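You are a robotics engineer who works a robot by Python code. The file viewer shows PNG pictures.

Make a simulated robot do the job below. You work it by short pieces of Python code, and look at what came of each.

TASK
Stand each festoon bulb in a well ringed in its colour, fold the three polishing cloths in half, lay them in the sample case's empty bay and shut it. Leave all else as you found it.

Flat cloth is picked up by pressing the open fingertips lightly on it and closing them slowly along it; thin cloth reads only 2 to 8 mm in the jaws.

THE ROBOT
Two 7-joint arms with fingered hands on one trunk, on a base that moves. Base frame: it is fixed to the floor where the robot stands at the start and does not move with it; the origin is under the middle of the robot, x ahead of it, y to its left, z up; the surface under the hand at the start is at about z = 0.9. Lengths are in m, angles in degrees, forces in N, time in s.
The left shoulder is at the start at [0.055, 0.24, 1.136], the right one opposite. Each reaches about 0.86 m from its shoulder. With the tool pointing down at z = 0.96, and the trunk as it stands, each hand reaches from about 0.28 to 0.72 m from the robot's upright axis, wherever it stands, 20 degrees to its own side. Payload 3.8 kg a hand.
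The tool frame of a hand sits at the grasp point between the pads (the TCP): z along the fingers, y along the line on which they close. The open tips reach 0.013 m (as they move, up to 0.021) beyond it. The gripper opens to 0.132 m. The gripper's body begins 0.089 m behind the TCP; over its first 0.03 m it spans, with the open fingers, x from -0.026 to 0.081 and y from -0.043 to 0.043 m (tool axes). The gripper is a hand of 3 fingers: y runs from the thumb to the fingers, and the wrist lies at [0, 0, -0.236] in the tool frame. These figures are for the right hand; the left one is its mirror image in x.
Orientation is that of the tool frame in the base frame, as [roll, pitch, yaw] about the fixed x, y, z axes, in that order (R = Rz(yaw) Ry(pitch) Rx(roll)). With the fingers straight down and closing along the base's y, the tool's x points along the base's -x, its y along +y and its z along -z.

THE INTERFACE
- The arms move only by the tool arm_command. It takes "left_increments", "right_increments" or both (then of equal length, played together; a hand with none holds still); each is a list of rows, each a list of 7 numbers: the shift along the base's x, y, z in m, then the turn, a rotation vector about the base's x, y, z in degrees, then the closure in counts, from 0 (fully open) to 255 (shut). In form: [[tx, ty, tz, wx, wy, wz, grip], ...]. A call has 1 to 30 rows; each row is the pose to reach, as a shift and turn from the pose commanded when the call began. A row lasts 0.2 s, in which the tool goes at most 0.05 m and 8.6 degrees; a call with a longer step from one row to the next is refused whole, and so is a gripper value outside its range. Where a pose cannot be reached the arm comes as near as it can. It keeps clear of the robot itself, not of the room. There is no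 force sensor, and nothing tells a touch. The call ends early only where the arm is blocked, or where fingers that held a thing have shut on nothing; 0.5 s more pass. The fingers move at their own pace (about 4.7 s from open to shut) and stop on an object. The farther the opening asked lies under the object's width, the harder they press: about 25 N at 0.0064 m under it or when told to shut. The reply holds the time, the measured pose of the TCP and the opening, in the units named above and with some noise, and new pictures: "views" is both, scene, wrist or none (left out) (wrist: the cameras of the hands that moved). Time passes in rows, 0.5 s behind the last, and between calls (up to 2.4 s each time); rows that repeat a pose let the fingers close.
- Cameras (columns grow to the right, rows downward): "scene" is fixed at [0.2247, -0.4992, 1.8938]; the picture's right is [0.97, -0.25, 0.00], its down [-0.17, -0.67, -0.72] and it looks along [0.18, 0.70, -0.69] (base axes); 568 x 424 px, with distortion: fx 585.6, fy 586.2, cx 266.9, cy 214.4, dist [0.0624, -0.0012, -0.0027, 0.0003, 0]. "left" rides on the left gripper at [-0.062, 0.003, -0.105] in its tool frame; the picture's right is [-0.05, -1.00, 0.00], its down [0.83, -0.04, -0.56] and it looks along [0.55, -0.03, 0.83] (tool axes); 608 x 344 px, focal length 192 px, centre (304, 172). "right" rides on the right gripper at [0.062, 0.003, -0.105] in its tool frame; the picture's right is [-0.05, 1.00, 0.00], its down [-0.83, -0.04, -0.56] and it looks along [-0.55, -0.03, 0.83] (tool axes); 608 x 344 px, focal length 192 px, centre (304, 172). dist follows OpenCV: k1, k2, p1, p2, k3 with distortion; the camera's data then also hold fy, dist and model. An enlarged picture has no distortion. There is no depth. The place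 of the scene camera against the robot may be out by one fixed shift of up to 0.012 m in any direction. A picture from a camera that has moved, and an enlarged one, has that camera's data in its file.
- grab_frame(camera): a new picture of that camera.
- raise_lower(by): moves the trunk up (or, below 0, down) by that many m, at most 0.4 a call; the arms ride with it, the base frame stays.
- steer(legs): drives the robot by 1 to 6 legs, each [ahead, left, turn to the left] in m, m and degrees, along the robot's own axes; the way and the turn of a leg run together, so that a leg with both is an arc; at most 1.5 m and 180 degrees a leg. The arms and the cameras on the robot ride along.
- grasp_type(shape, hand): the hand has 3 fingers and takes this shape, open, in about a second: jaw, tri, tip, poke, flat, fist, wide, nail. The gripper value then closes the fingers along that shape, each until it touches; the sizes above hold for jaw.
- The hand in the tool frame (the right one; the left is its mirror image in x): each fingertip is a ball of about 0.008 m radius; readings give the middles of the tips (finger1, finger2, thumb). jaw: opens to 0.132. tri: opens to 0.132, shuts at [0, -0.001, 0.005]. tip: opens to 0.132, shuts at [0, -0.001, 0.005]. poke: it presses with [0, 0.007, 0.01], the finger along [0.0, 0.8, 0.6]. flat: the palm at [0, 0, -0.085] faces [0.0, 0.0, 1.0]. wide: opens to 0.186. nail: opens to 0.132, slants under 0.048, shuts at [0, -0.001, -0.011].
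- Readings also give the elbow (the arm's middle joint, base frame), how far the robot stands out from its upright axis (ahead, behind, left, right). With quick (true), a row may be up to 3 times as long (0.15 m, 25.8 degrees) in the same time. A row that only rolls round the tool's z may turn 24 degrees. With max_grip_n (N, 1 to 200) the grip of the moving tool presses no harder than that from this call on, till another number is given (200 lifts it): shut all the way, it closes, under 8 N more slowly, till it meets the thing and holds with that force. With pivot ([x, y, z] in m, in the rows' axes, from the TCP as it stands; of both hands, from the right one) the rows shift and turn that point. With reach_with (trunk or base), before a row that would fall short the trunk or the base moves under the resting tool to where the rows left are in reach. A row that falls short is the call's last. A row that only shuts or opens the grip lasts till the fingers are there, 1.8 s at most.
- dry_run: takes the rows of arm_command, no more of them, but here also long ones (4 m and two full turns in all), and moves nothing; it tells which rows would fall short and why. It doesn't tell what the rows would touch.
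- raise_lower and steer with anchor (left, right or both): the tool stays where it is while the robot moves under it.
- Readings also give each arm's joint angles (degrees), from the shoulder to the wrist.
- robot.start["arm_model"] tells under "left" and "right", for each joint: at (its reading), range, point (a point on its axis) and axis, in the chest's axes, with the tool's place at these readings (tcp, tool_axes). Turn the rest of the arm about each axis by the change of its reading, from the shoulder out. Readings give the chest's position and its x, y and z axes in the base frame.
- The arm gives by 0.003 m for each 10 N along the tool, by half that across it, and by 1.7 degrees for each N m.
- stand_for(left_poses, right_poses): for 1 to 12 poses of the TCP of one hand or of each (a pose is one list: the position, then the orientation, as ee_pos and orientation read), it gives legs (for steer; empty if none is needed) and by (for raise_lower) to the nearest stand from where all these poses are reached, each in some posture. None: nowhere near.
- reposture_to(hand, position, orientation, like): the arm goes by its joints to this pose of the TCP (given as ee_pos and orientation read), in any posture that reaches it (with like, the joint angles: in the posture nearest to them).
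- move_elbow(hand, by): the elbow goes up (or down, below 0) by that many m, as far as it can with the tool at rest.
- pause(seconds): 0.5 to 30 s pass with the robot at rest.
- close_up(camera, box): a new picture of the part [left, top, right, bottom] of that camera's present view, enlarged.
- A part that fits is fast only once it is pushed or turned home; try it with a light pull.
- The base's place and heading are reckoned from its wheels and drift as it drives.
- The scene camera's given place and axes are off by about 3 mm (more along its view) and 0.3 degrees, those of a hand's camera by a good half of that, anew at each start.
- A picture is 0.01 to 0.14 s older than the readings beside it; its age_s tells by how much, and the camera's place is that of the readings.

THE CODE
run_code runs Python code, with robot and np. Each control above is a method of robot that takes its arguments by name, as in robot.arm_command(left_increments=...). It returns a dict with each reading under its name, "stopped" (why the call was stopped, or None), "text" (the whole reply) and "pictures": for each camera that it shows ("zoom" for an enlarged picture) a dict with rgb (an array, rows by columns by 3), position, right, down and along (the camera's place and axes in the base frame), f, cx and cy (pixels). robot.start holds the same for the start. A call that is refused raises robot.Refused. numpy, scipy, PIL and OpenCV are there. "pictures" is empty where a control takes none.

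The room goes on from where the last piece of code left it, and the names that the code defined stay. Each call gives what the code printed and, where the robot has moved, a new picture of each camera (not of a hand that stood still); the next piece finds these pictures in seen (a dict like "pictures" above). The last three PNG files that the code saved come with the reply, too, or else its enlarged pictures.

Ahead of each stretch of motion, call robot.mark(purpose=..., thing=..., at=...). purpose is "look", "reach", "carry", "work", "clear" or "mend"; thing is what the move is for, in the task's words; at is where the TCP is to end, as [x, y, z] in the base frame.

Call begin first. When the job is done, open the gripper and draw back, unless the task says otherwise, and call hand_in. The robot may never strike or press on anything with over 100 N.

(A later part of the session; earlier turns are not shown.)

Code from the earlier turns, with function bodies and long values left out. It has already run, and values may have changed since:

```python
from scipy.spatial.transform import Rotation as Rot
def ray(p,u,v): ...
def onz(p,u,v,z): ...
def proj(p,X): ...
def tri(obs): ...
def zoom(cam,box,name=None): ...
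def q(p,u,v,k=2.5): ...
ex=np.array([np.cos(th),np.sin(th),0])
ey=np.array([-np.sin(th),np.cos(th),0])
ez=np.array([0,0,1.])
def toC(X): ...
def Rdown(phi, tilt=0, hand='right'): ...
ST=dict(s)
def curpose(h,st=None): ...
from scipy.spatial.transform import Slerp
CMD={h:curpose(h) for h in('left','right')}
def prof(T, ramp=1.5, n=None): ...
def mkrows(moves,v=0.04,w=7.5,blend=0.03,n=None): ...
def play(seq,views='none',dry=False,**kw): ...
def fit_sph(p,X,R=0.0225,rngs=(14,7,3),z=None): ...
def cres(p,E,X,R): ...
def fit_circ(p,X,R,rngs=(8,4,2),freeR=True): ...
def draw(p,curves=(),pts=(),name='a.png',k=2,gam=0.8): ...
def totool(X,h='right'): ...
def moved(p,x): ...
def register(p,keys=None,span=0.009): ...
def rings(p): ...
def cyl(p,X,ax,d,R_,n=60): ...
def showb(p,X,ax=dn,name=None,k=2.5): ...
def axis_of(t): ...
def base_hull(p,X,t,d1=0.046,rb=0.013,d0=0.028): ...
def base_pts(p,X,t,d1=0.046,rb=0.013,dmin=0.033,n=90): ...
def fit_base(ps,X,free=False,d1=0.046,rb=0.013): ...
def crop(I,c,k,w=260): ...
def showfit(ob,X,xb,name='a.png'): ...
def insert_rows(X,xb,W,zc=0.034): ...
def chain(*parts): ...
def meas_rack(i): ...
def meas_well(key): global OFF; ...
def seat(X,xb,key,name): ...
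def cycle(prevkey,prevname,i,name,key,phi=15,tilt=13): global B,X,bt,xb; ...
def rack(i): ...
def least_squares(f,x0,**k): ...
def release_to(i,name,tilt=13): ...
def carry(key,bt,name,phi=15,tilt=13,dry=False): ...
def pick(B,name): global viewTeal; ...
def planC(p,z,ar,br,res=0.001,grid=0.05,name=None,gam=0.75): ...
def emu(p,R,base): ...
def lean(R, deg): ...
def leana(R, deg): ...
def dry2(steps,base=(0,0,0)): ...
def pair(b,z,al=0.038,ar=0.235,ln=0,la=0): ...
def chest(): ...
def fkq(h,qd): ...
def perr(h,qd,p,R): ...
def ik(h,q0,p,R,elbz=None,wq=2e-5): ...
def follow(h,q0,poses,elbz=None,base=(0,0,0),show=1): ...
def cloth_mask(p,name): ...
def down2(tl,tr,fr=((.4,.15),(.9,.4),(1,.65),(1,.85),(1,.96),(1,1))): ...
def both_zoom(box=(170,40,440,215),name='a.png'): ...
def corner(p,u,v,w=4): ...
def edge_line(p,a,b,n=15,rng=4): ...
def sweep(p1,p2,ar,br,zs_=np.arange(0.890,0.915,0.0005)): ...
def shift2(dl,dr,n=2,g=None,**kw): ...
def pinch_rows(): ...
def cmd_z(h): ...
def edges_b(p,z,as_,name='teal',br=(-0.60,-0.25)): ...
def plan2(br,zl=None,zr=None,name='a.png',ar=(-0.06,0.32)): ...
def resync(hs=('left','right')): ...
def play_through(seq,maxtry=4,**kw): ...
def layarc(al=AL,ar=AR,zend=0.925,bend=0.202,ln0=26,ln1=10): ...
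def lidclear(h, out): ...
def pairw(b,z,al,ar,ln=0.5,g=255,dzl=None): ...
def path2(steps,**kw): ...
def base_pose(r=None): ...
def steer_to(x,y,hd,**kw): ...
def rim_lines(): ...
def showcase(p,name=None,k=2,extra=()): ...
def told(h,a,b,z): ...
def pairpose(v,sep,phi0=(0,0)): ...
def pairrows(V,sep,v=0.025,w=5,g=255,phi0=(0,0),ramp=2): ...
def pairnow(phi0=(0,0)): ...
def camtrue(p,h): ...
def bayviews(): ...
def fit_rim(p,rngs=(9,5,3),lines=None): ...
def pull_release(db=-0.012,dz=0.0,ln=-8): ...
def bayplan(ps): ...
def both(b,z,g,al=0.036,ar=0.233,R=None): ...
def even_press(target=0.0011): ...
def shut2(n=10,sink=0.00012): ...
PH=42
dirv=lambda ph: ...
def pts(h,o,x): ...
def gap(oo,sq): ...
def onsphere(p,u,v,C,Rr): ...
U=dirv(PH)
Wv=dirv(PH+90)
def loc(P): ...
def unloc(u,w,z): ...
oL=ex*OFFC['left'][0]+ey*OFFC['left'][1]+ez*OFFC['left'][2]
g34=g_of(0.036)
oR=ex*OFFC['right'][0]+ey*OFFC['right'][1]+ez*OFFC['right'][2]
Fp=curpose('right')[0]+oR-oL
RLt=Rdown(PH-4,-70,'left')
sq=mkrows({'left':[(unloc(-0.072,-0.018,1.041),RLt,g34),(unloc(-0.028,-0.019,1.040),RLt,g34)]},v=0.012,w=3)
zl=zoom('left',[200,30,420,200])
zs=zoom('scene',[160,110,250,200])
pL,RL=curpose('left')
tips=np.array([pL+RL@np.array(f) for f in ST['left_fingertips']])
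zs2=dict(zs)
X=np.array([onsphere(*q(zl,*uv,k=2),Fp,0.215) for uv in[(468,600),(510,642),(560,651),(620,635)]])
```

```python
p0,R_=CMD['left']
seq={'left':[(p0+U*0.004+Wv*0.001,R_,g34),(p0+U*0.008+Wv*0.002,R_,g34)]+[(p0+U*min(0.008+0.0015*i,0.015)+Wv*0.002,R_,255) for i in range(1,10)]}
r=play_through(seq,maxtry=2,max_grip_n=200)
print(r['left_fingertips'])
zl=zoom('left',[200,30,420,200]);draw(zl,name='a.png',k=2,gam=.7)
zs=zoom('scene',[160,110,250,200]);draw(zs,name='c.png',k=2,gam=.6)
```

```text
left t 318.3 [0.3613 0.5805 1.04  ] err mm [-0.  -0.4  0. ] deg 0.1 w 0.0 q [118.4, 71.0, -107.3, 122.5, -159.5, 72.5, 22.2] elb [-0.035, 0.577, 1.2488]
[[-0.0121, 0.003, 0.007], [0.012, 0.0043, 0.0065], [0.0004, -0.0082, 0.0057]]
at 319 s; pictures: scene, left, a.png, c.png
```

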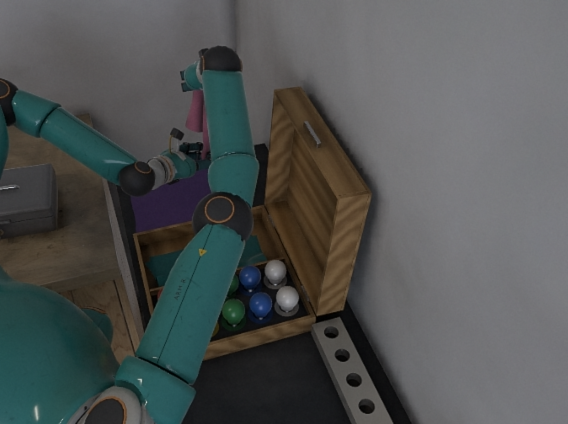

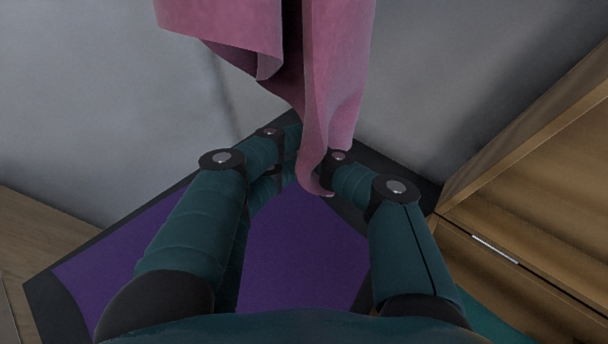

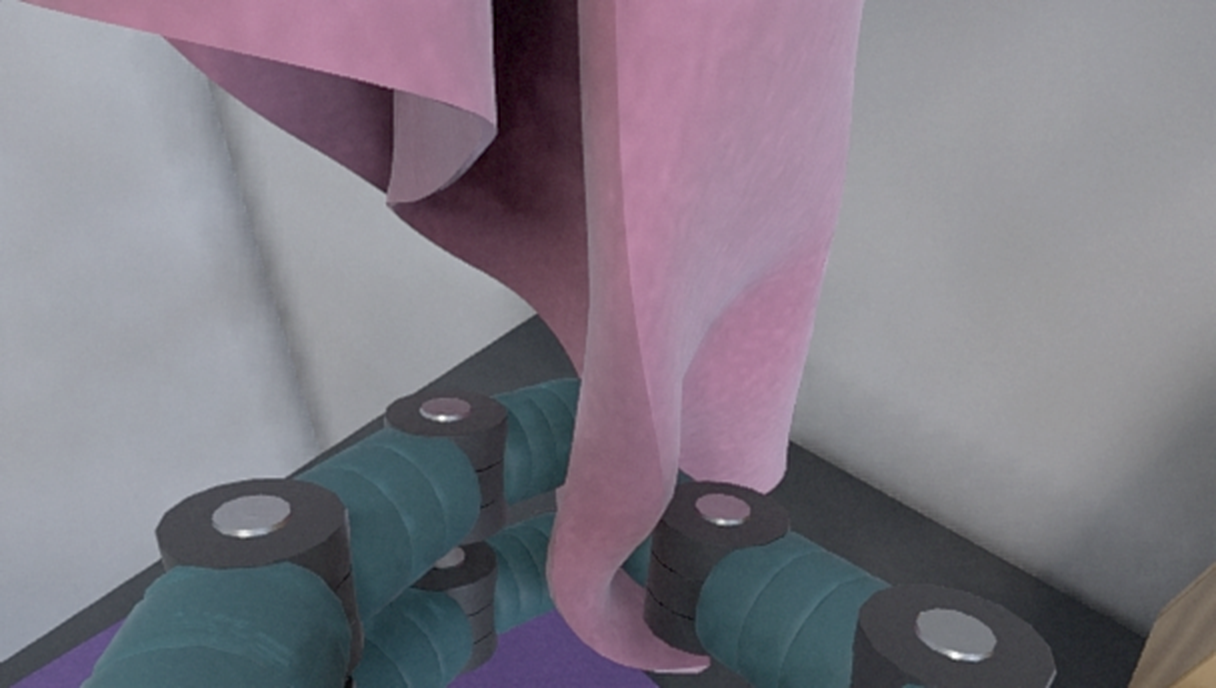

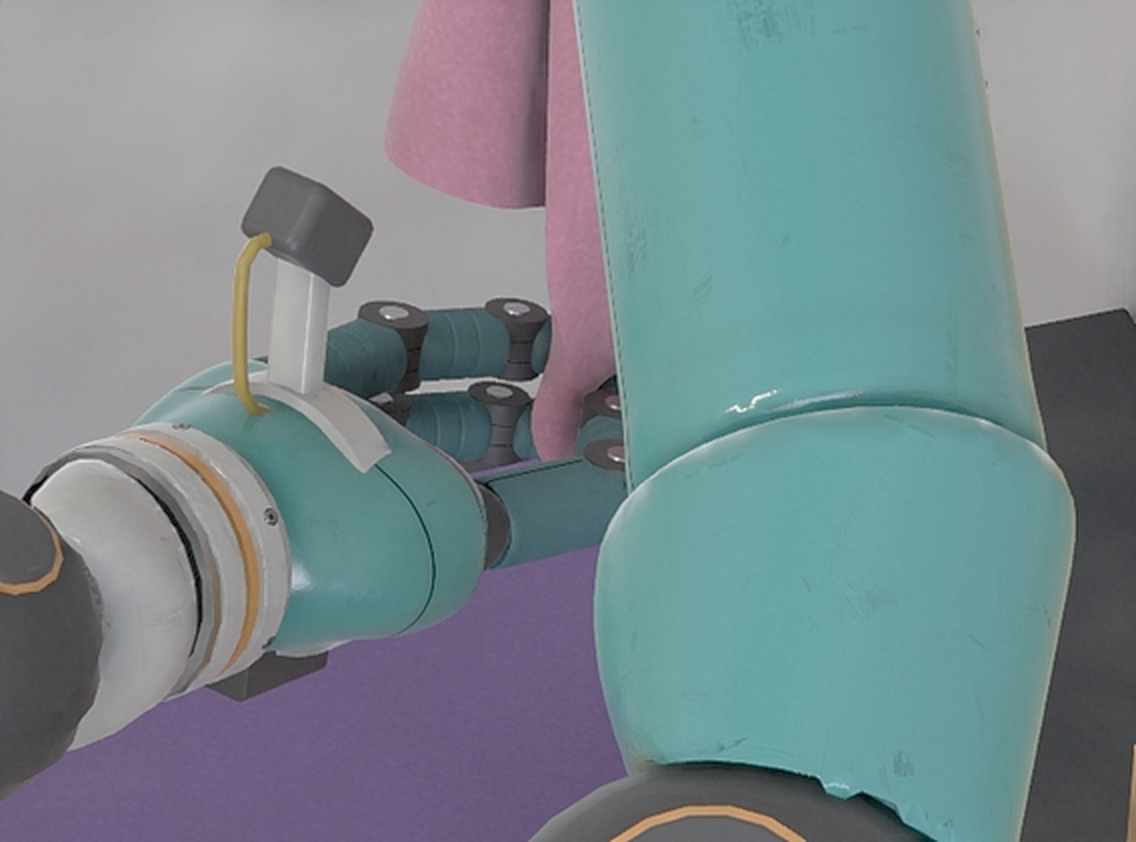

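```python
def swing(v1,sep1,n,bulge=(0,0,0),ramp=3):
    pe=pairpose(v1,sep1);m0=(CMD['left'][0]+CMD['right'][0])/2;m1=(pe['left'][0]+pe['right'][0])/2
    d0=CMD['right'][0]-CMD['left'][0];d1=pe['right'][0]-pe['left'][0];l0,l1=np.linalg.norm(d0),np.linalg.norm(d1)
    ax=np.cross(d0,d1);an=np.arccos(d0@d1/l0/l1);ax/=np.linalg.norm(ax);out={'left':[],'right':[]}
    for t in prof(n-ramp,n=n,ramp=ramp):
        d=Rot.from_rotvec(ax*an*t).apply(d0/l0)*(l0+(l1-l0)*min(1,t*4));m=m0+(m1-m0)*t+np.array(bulge)*4*t*(1-t)
        for h,sg in(('left',-1),('right',1)):
            out[h].append((m+sg*d/2,Slerp([0,1],Rot.from_matrix([CMD[h][1],pe[h][1]]))(t).as_matrix(),255))
    return out
print(np.linalg.norm(CMD['right'][0]-CMD['left'][0]))
AM_=0.152
sq=swing([AM_,0.385,1.105,0,30],0.183,26,bulge=-ex*0.015-ey*0.005+ez*0.01)
oo={h:follow(h,ST[h+'_joint angles'],sq[h],show=4) for h in sq}
print(lidclear('right',oo['right']),gap(oo,sq))
print([(toC(sq['left'][i][0]).round(3),toC(sq['right'][i][0]).round(3)) for i in range(0,26,5)])
play(sq,dry=True);
```

```text
0.19190877369594314
l 0 [0.36 0.58 1.04] [ 119.   71. -107.  123. -159.   72.   22.] elb [-0.04  0.58  1.25] err 0.0
l 4 [0.32 0.57 1.05] [ 125.   76. -108.  128. -146.   72.   10.] elb [-0.06  0.57  1.27] err 0.0
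l 8 [0.29 0.55 1.06] [ 133.   79. -109.  131. -129.   73.   -6.] elb [-0.08  0.57  1.3 ] err 0.0
l 12 [0.26 0.54 1.07] [ 138.   80. -108.  130. -112.   77.  -21.] elb [-0.09  0.56  1.31] err 0.0
l 16 [0.24 0.53 1.08] [ 142.   78. -107.  126.  -98.   83.  -34.] elb [-0.09  0.55  1.33] err 0.0
l 20 [0.22 0.52 1.09] [ 145.   73. -106.  120.  -88.   90.  -45.] elb [-0.07  0.54  1.34] err 0.0
l 24 [0.22 0.51 1.11] [ 145.   68. -106.  113.  -81.   96.  -54.] elb [-0.04  0.53  1.35] err 0.0
l 25 [0.22 0.51 1.11] [ 145.   68. -106.  112.  -81.   97.  -55.] elb [-0.04  0.53  1.35] err 0.0
r 0 [0.36 0.6  1.23] [ 130.   14.  -65.   35.  107.  -55. -102.] elb [0.32 0.13 1.27] err 0.0
r 4 [0.36 0.59 1.23] [131.  17. -69.  39. 105. -56. -84.] elb [0.33 0.12 1.27] err 0.0
r 8 [0.37 0.57 1.22] [132.  18. -72.  42. 105. -59. -66.] elb [0.33 0.11 1.28] err 0.0
r 12 [0.38 0.56 1.2 ] [132.  19. -74.  41. 106. -63. -50.] elb [0.33 0.11 1.28] err 0.0
r 16 [0.39 0.54 1.17] [131.  18. -76.  40. 107. -66. -36.] elb [0.33 0.11 1.28] err 0.0
r 20 [0.4  0.53 1.14] [129.  18. -77.  39. 109. -69. -23.] elb [0.33 0.12 1.27] err 0.0
r 24 [0.4  0.52 1.11] [127.  17. -78.  38. 111. -71. -12.] elb [0.34 0.12 1.25] err 0.0
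r 25 [0.4  0.52 1.11] [127.  17. -78.  38. 111. -71. -12.] elb [0.34 0.12 1.25] err 0.0
0.111 [0.13, 0.13, 0.13, 0.13, 0.129, 0.126, 0.123, 0.12, 0.118, 0.115, 0.112, 0.109, 0.106, 0.102, 0.098, 0.093, 0.089, 0.085, 0.08, 0.076, 0.071, 0.067, 0.063, 0.06, 0.058, 0.057]
[(array([0.203, 0.434, 1.04 ]), array([0.201, 0.452, 1.231])), (array([0.157, 0.419, 1.049]), array([0.209, 0.435, 1.224])), (array([0.113, 0.404, 1.061]), array([0.219, 0.416, 1.207])), (array([0.08 , 0.392, 1.076]), array([0.229, 0.399, 1.179])), (array([0.062, 0.382, 1.094]), array([0.237, 0.383, 1.141])), (array([0.058, 0.376, 1.106]), array([0.239, 0.373, 1.111]))]
26 rows: every row is in reach
left fingertips at the last pose, as now bent (base frame): [[0.231, 0.52, 1.102], [0.207, 0.519, 1.103], [0.219, 0.509, 1.098]]
right fingertips at the last pose, as now bent (base frame): [[0.388, 0.522, 1.11], [0.412, 0.524, 1.107], [0.4, 0.513, 1.105]]
at 322 s; pictures: scene
```

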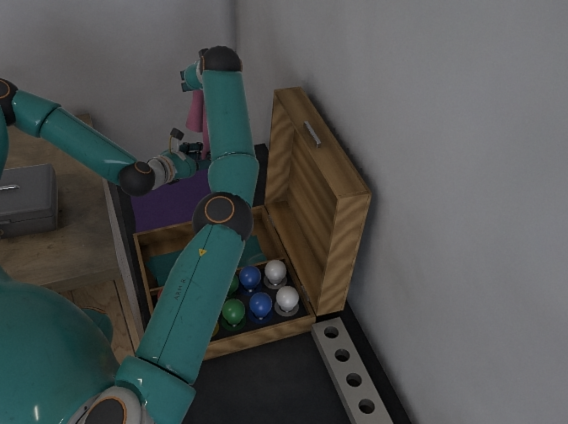

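```python
sq=swing([AM_,0.385,1.105,0,30],0.186,26,bulge=-ex*0.015-ey*0.005+ez*0.01)
robot.mark(purpose='mend',thing='pink polishing cloth',at=sq['right'][-1][0].tolist())
r=play_through(sq,maxtry=1)
print(r['left_fingertips'],r['right_fingertips'])
zs=zoom('scene',[110,110,300,290]);draw(zs,name='c.png',k=2.5,gam=.6)
o=both_zoom(box=(120,20,490,260))
```

```text
left t 327.8 [0.217  0.5138 1.1062] err mm [-0.4  0.1  0.2] deg 0.3 w 0.0 q [145.6, 68.2, -106.7, 112.7, -80.8, 96.3, -54.5] elb [-0.042, 0.5271, 1.351]
right t 327.8 [0.4005 0.5221 1.1112] err mm [-0.7  0.3  0.2] deg 0.2 w 0.0033 q [128.1, 17.1, -80.8, 36.9, 113.8, -70.8, -12.7] elb [0.3351, 0.1211, 1.256]
[[-0.0121, 0.003, 0.007], [0.0123, 0.0044, 0.0049], [0.0, -0.0069, 0.0058]] [[0.0118, 0.0008, 0.0013], [-0.0117, -0.001, 0.005], [-0.0005, -0.0091, 0.0017]]
at 328 s; pictures: scene, right, left, c.png, a.png
```

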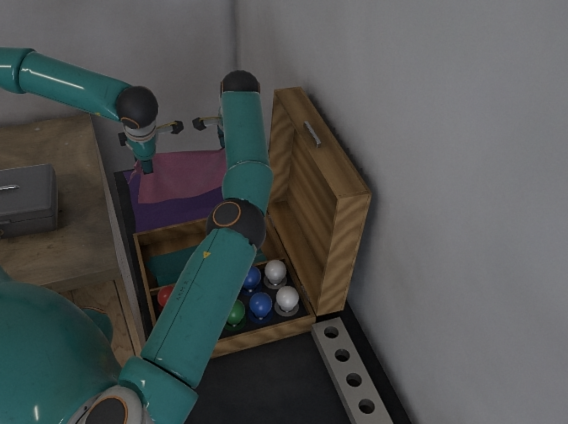

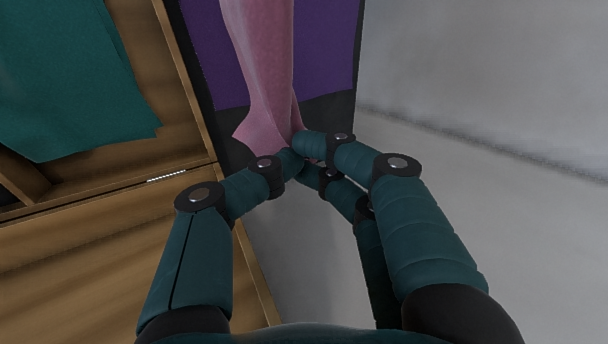

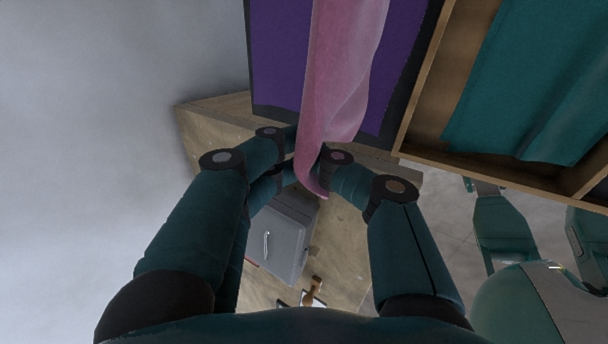

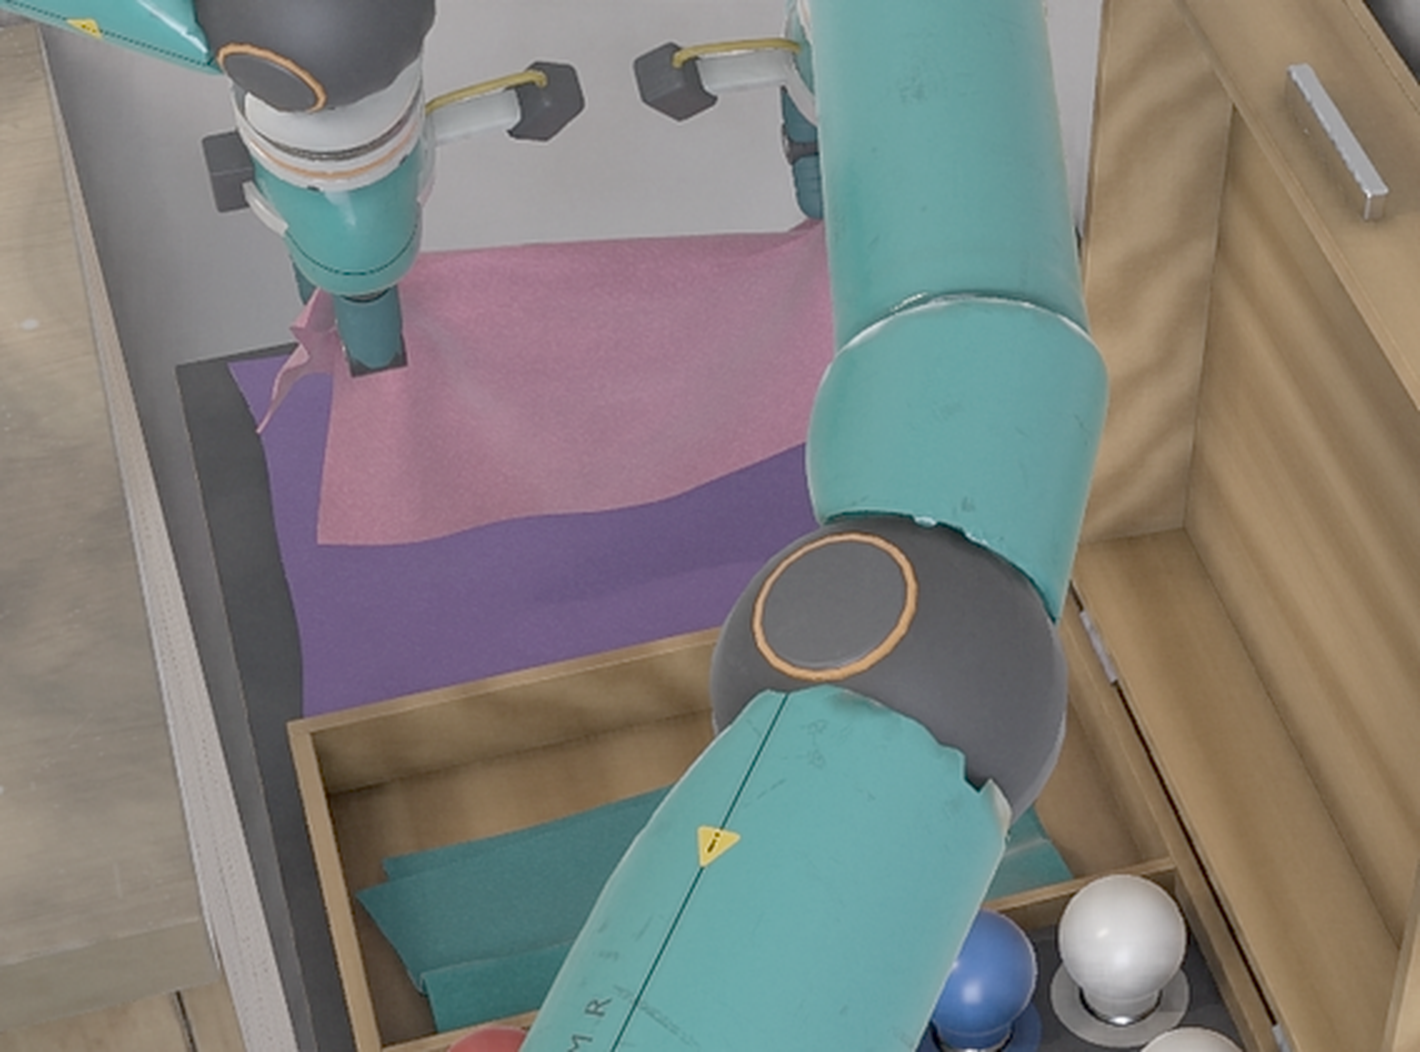

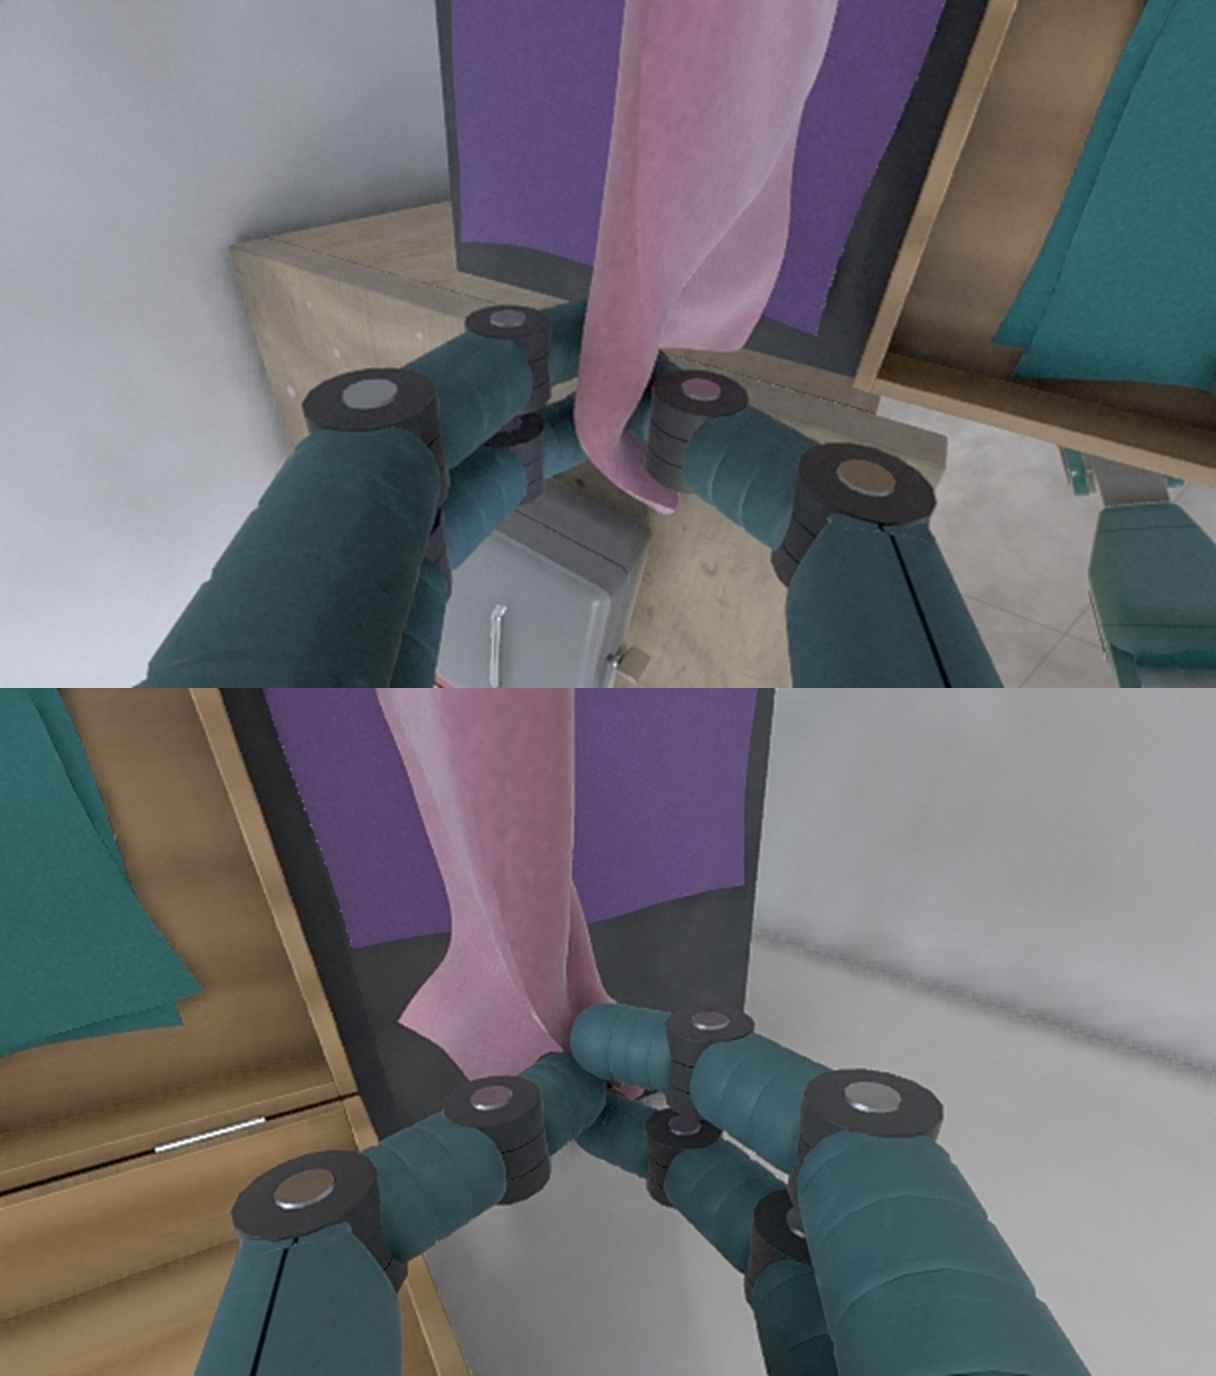

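```python
zlT=dict(o['left']);zlT['position']=np.array(o['left']['position'])+oL
zrT=dict(o['right']);zrT['position']=np.array(o['right']['position'])+oR
t=tri([q(zs,319,543),q(zlT,745,348,k=2)]);print('front near corner',toC(t[0]).round(3),t[1])
PLt=curpose('left')[0]+oL;print('left pinch',toC(PLt).round(3),np.linalg.norm(t[0]-PLt))
o_,d_=ray(*q(zs,260,433));P_=[]
for z in np.arange(1.06,0.97,-0.01):
    X=o_+d_*(z-o_[2])/d_[2];P_.append(X);print(toC(X).round(3),round(np.linalg.norm(X-PLt),3),((proj(zlT,X[None])[0]+.5)*2).round())
PRt=curpose('right')[0]+oR
for L in(0.11,0.125,0.14): print(L,toC(onsphere(*q(zrT,398,1021-688,k=2),PRt,L)).round(3))
z2=zoom('scene',[120,150,180,215]);draw(z2,name='c.png',k=2,gam=.6)
```

```text
front near corner [0.027 0.388 0.981] [0.0008, 0.0008]
left pinch [0.059 0.385 1.105] 0.12791121415990142
[0.013 0.367 1.06 ] 0.067 [722. 492.]
[0.013 0.379 1.05 ] 0.072 [699. 464.]
[0.013 0.391 1.04 ] 0.08 [678. 438.]
[0.013 0.403 1.03 ] 0.09 [660. 416.]
[0.013 0.415 1.02 ] 0.101 [643. 396.]
[0.013 0.427 1.01 ] 0.113 [629. 378.]
[0.013 0.439 1.   ] 0.127 [616. 362.]
[0.014 0.451 0.99 ] 0.14 [604. 348.]
[0.014 0.463 0.98 ] 0.154 [593. 335.]
[0.014 0.475 0.97 ] 0.168 [583. 322.]
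0.11 [0.258 0.36  0.999]
0.125 [0.264 0.362 0.984]
0.14 [0.269 0.364 0.969]
at 328 s; pictures: c.png
```

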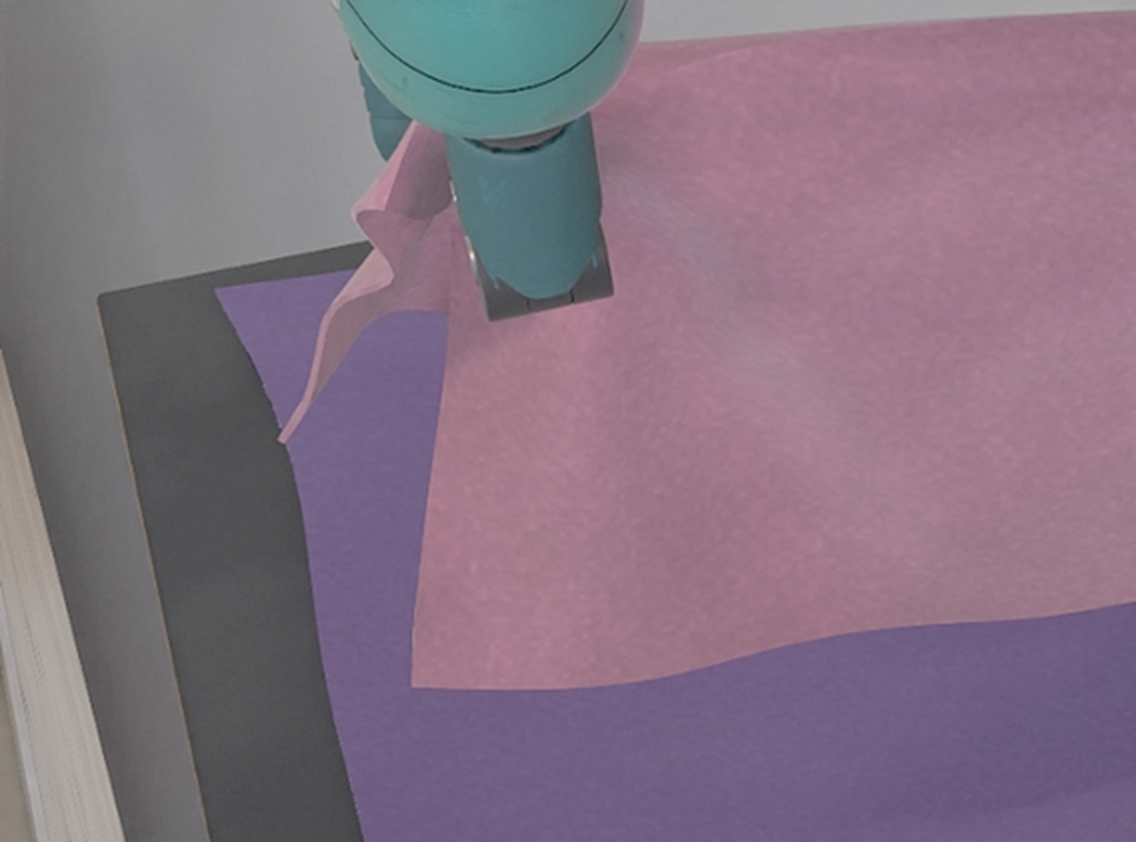

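```python
AM_=0.163
v0,_=pairnow()
V=[v0,[0.160,0.380,1.06,0,28.5],[AM_,0.35,1.034,0,25],[AM_,0.302,1.024,0,20],[AM_,0.262,1.003,0,15],[AM_,0.230,0.972,0,9],[AM_,0.210,0.941,0,4],[AM_,0.208,0.933,0,3]]
sq=pairrows(V,sep=0.186,v=0.016,w=4);print(len(sq['left']))
oo={h:follow(h,ST[h+'_joint angles'],sq[h],show=0) for h in sq};print(lidclear('right',oo['right']),min(gap(oo,sq)),max(o_[2] for h in oo for o_ in oo[h]))
robot.mark(purpose='carry',thing='pink polishing cloth',at=sq['right'][-1][0].tolist())
r=play_through(sq,maxtry=1)
zs,fl,fr_=bayviews()
```

```text
19
0.077 0.06 2.459250228301931e-06
left t 332.5 [0.2392 0.338  0.9336] err mm [ 0.1  0.3 -0.4] deg 0.4 w 0.0 q [127.5, 54.6, -102.2, 120.3, -76.9, 68.5, -33.2] elb [0.0481, 0.5249, 1.284]
right t 332.5 [0.4228 0.3462 0.9384] err mm [-0.1  0.4 -0.6] deg 0.2 w 0.0033 q [118.5, 34.7, -93.1, 73.2, 108.0, -76.2, -0.1] elb [0.4131, 0.04, 1.223]
at 332 s; pictures: scene, right, left, c.png, b.png
```

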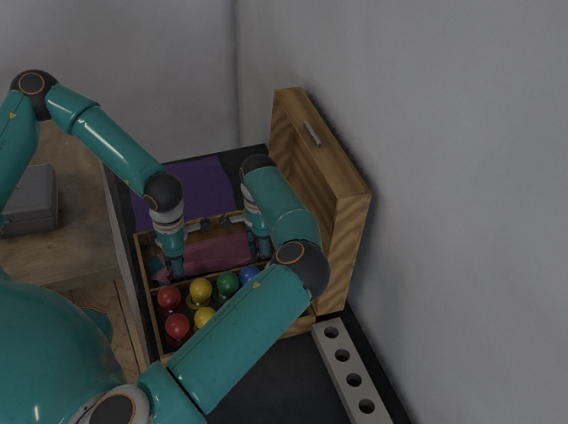

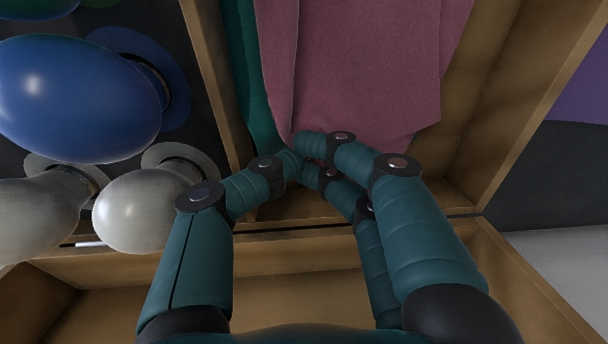

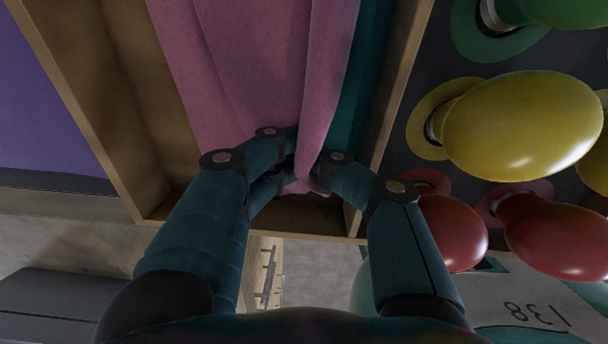

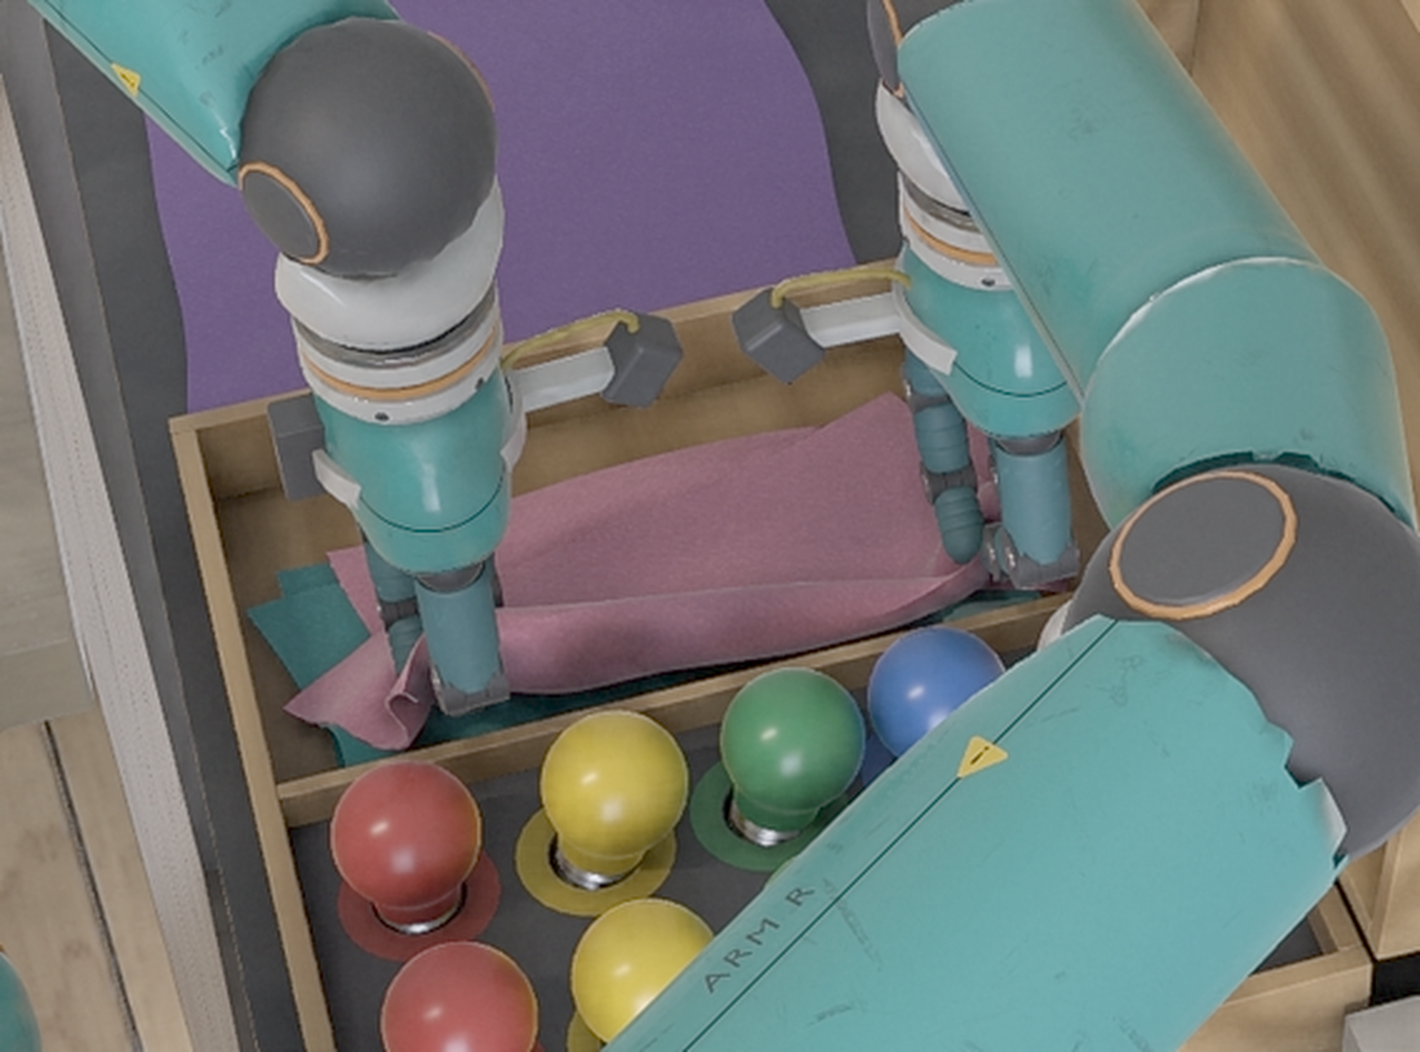

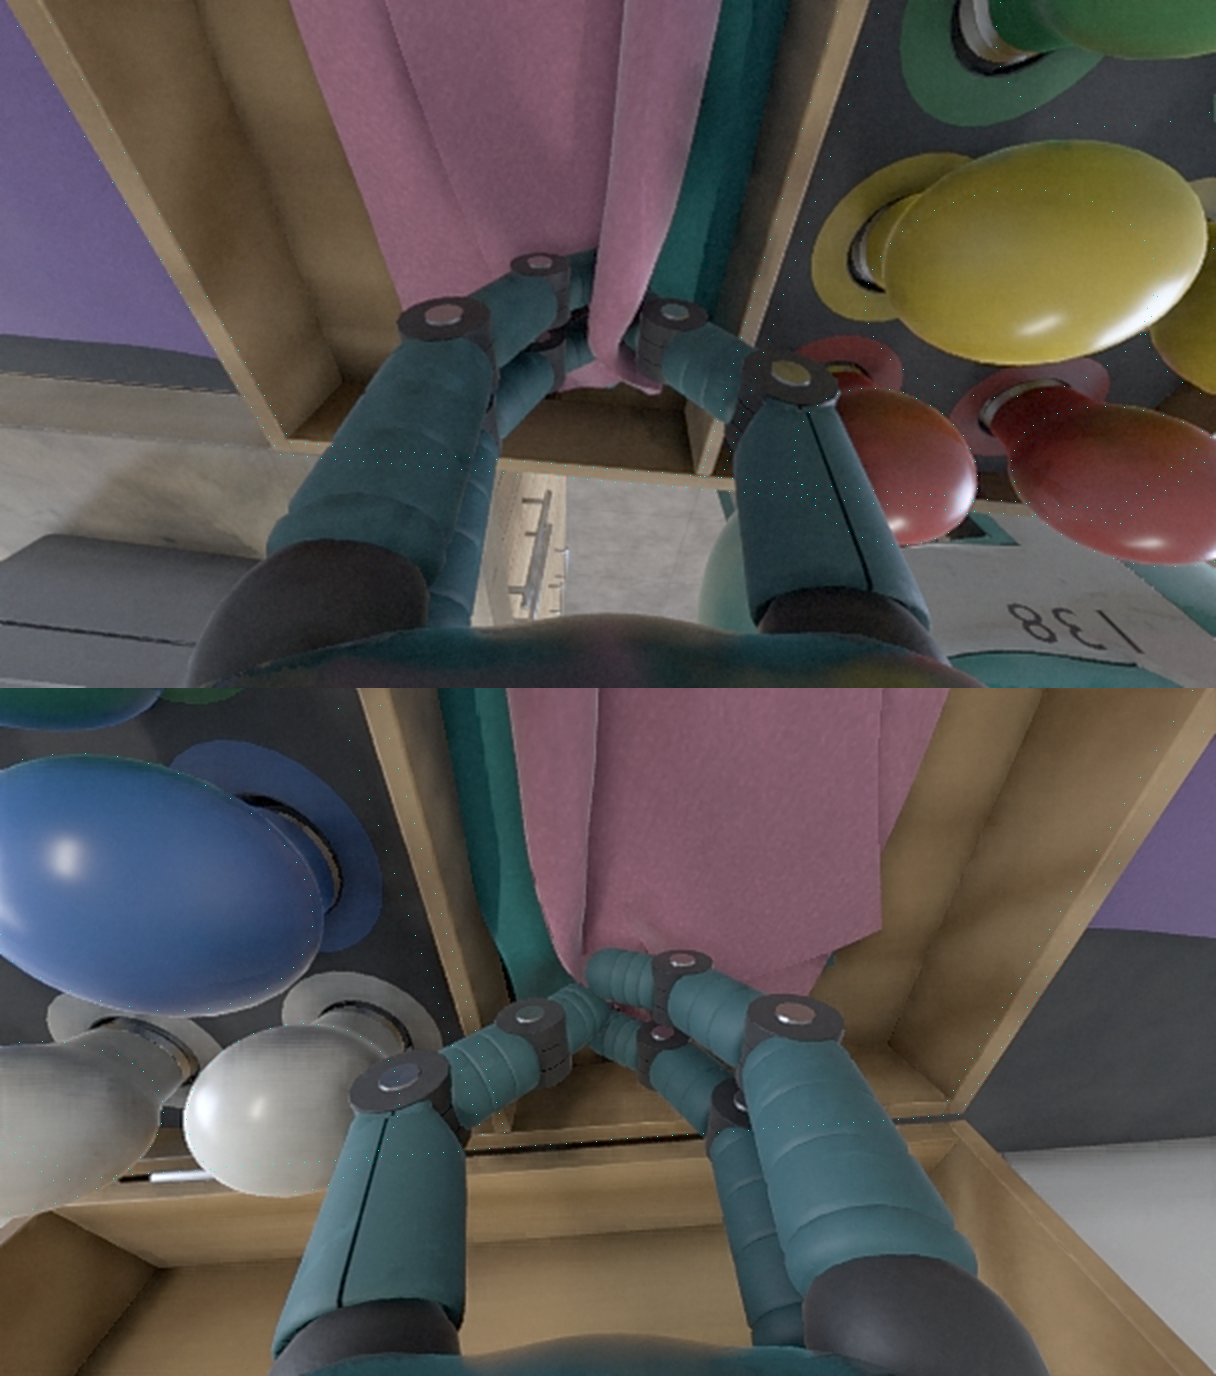

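```python
for nm,uv in[('bottom near',(328,552)),('top near',(287,709)),('top far',(890,392)),('cross',(815,427)),('teal1',(279,573)),('teal2',(247,610))]:
    print(nm,[toC(onz(*q(zs,*uv),z)).round(3) for z in(0.905,0.915,0.93)])
print('L',toC(curpose('left')[0]+oL).round(3),'R',toC(curpose('right')[0]+oR).round(3))
for nm,p,uvs in[('L',fl,[(385,0),(440,150),(490,265),(290,0),(400,310)]),('R',fr_,[(882,930-688),(882,850-688),(882,2),(948,2),(830,952-688),(810,995-688)])]:
    for uv in uvs: print(nm,uv,toC(onz(*q(p,*uv,k=2),0.908)).round(3))
z2=zoom('scene',[135,240,205,300]);draw(z2,name='c.png',k=2,gam=.6)
z3=zoom('left',[190,90,400,220]);draw(z3,name='a.png',k=2,gam=.6)
```

```text
bottom near [array([0.041, 0.292, 0.905]), array([0.041, 0.283, 0.915]), array([0.04 , 0.269, 0.93 ])]
top near [array([0.016, 0.227, 0.905]), array([0.016, 0.218, 0.915]), array([0.016, 0.205, 0.93 ])]
top far [array([0.247, 0.307, 0.905]), array([0.245, 0.297, 0.915]), array([0.241, 0.283, 0.93 ])]
cross [array([0.217, 0.298, 0.905]), array([0.215, 0.289, 0.915]), array([0.211, 0.275, 0.93 ])]
teal1 [array([0.024, 0.288, 0.905]), array([0.023, 0.278, 0.915]), array([0.023, 0.264, 0.93 ])]
teal2 [array([0.01 , 0.274, 0.905]), array([0.01 , 0.265, 0.915]), array([0.01 , 0.251, 0.93 ])]
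L [0.07  0.208 0.933] R [0.256 0.208 0.932]
L (385, 0) [0.148 0.273 0.908]
L (440, 150) [0.114 0.265 0.908]
L (490, 265) [0.077 0.254 0.908]
L (290, 0) [0.147 0.299 0.908]
L (400, 310) [0.055 0.292 0.908]
R (882, 242) [0.246 0.308 0.908]
R (882, 162) [0.219 0.298 0.908]
R (882, 2) [0.181 0.285 0.908]
R (948, 2) [0.181 0.303 0.908]
R (830, 264) [0.253 0.291 0.908]
R (810, 307) [0.27  0.288 0.908]
at 332 s; pictures: c.png, a.png
```

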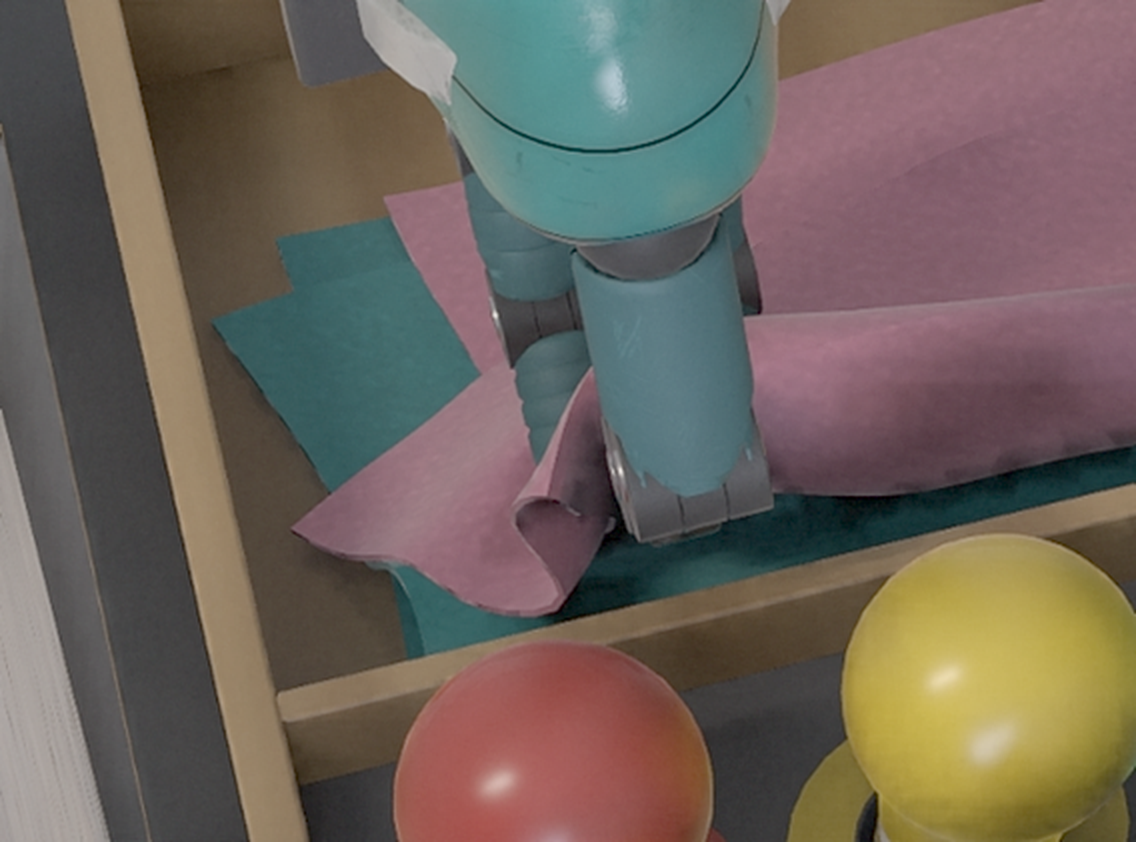

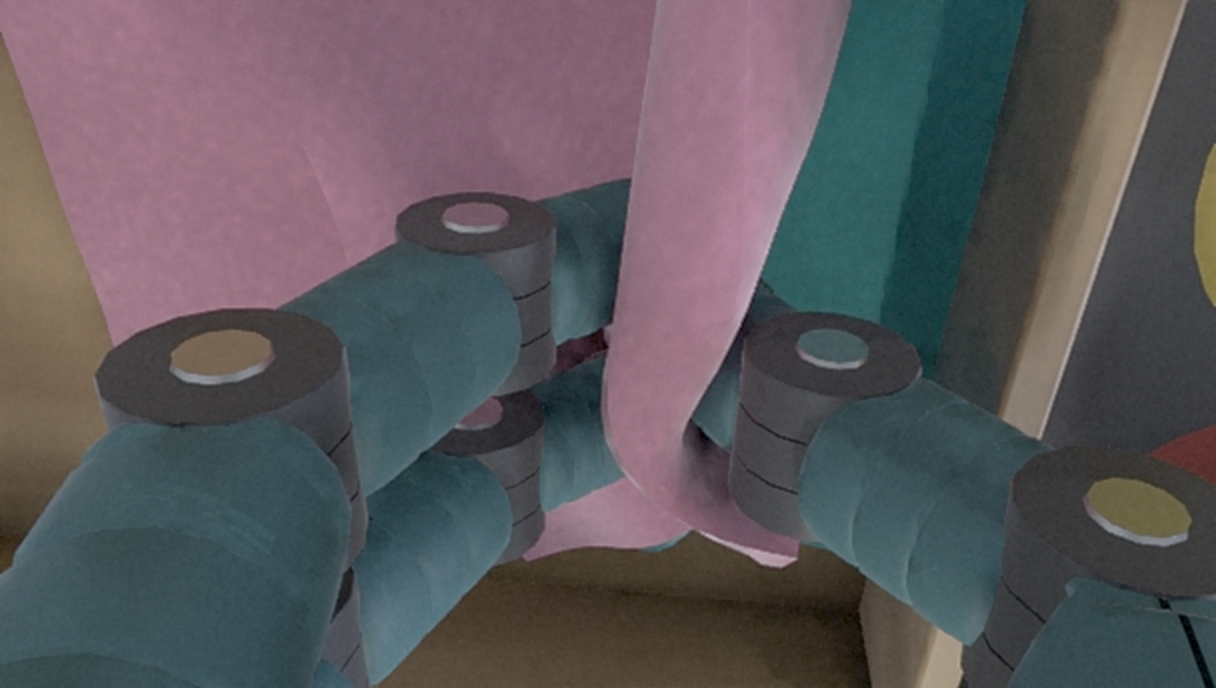

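```python
robot.mark(purpose='mend',thing='pink polishing cloth',at=told('left',0.079,0.224,0.925).tolist())
p0,R_=CMD['left'];p1=told('left',0.079,0.224,0.9255);R1=Rdown(-10,0,'left');sl=Slerp([0,1],Rot.from_matrix([R_,R1]))
seq={'left':[(np.r_[p0[:2]+(p1-p0)[:2]*f,p0[2]+(p1-p0)[2]*g_],sl(f).as_matrix(),255) for f,g_ in((.15,-.1),(.45,-.15),(.75,0),(.95,.3),(1,.65),(1,.9),(1,1))]}
r=play_through(seq,maxtry=1);print(r['left_fingertips'])
z2=zoom('scene',[135,225,275,310]);draw(z2,name='c.png',k=2,gam=.6)
z3=zoom('left',[140,0,440,220]);draw(z3,name='a.png',k=2,gam=.6)
```

```text
left t 334.3 [0.2475 0.3542 0.9274] err mm [0.4 0.  0.9] deg 0.2 w 0.0 q [124.5, 57.1, -101.7, 117.2, -75.8, 67.5, -49.4] elb [0.038, 0.5381, 1.271]
[[-0.0121, 0.003, 0.007], [0.0123, 0.0044, 0.0049], [0.0, -0.0069, 0.0058]]
at 335 s; pictures: scene, left, c.png, a.png
```

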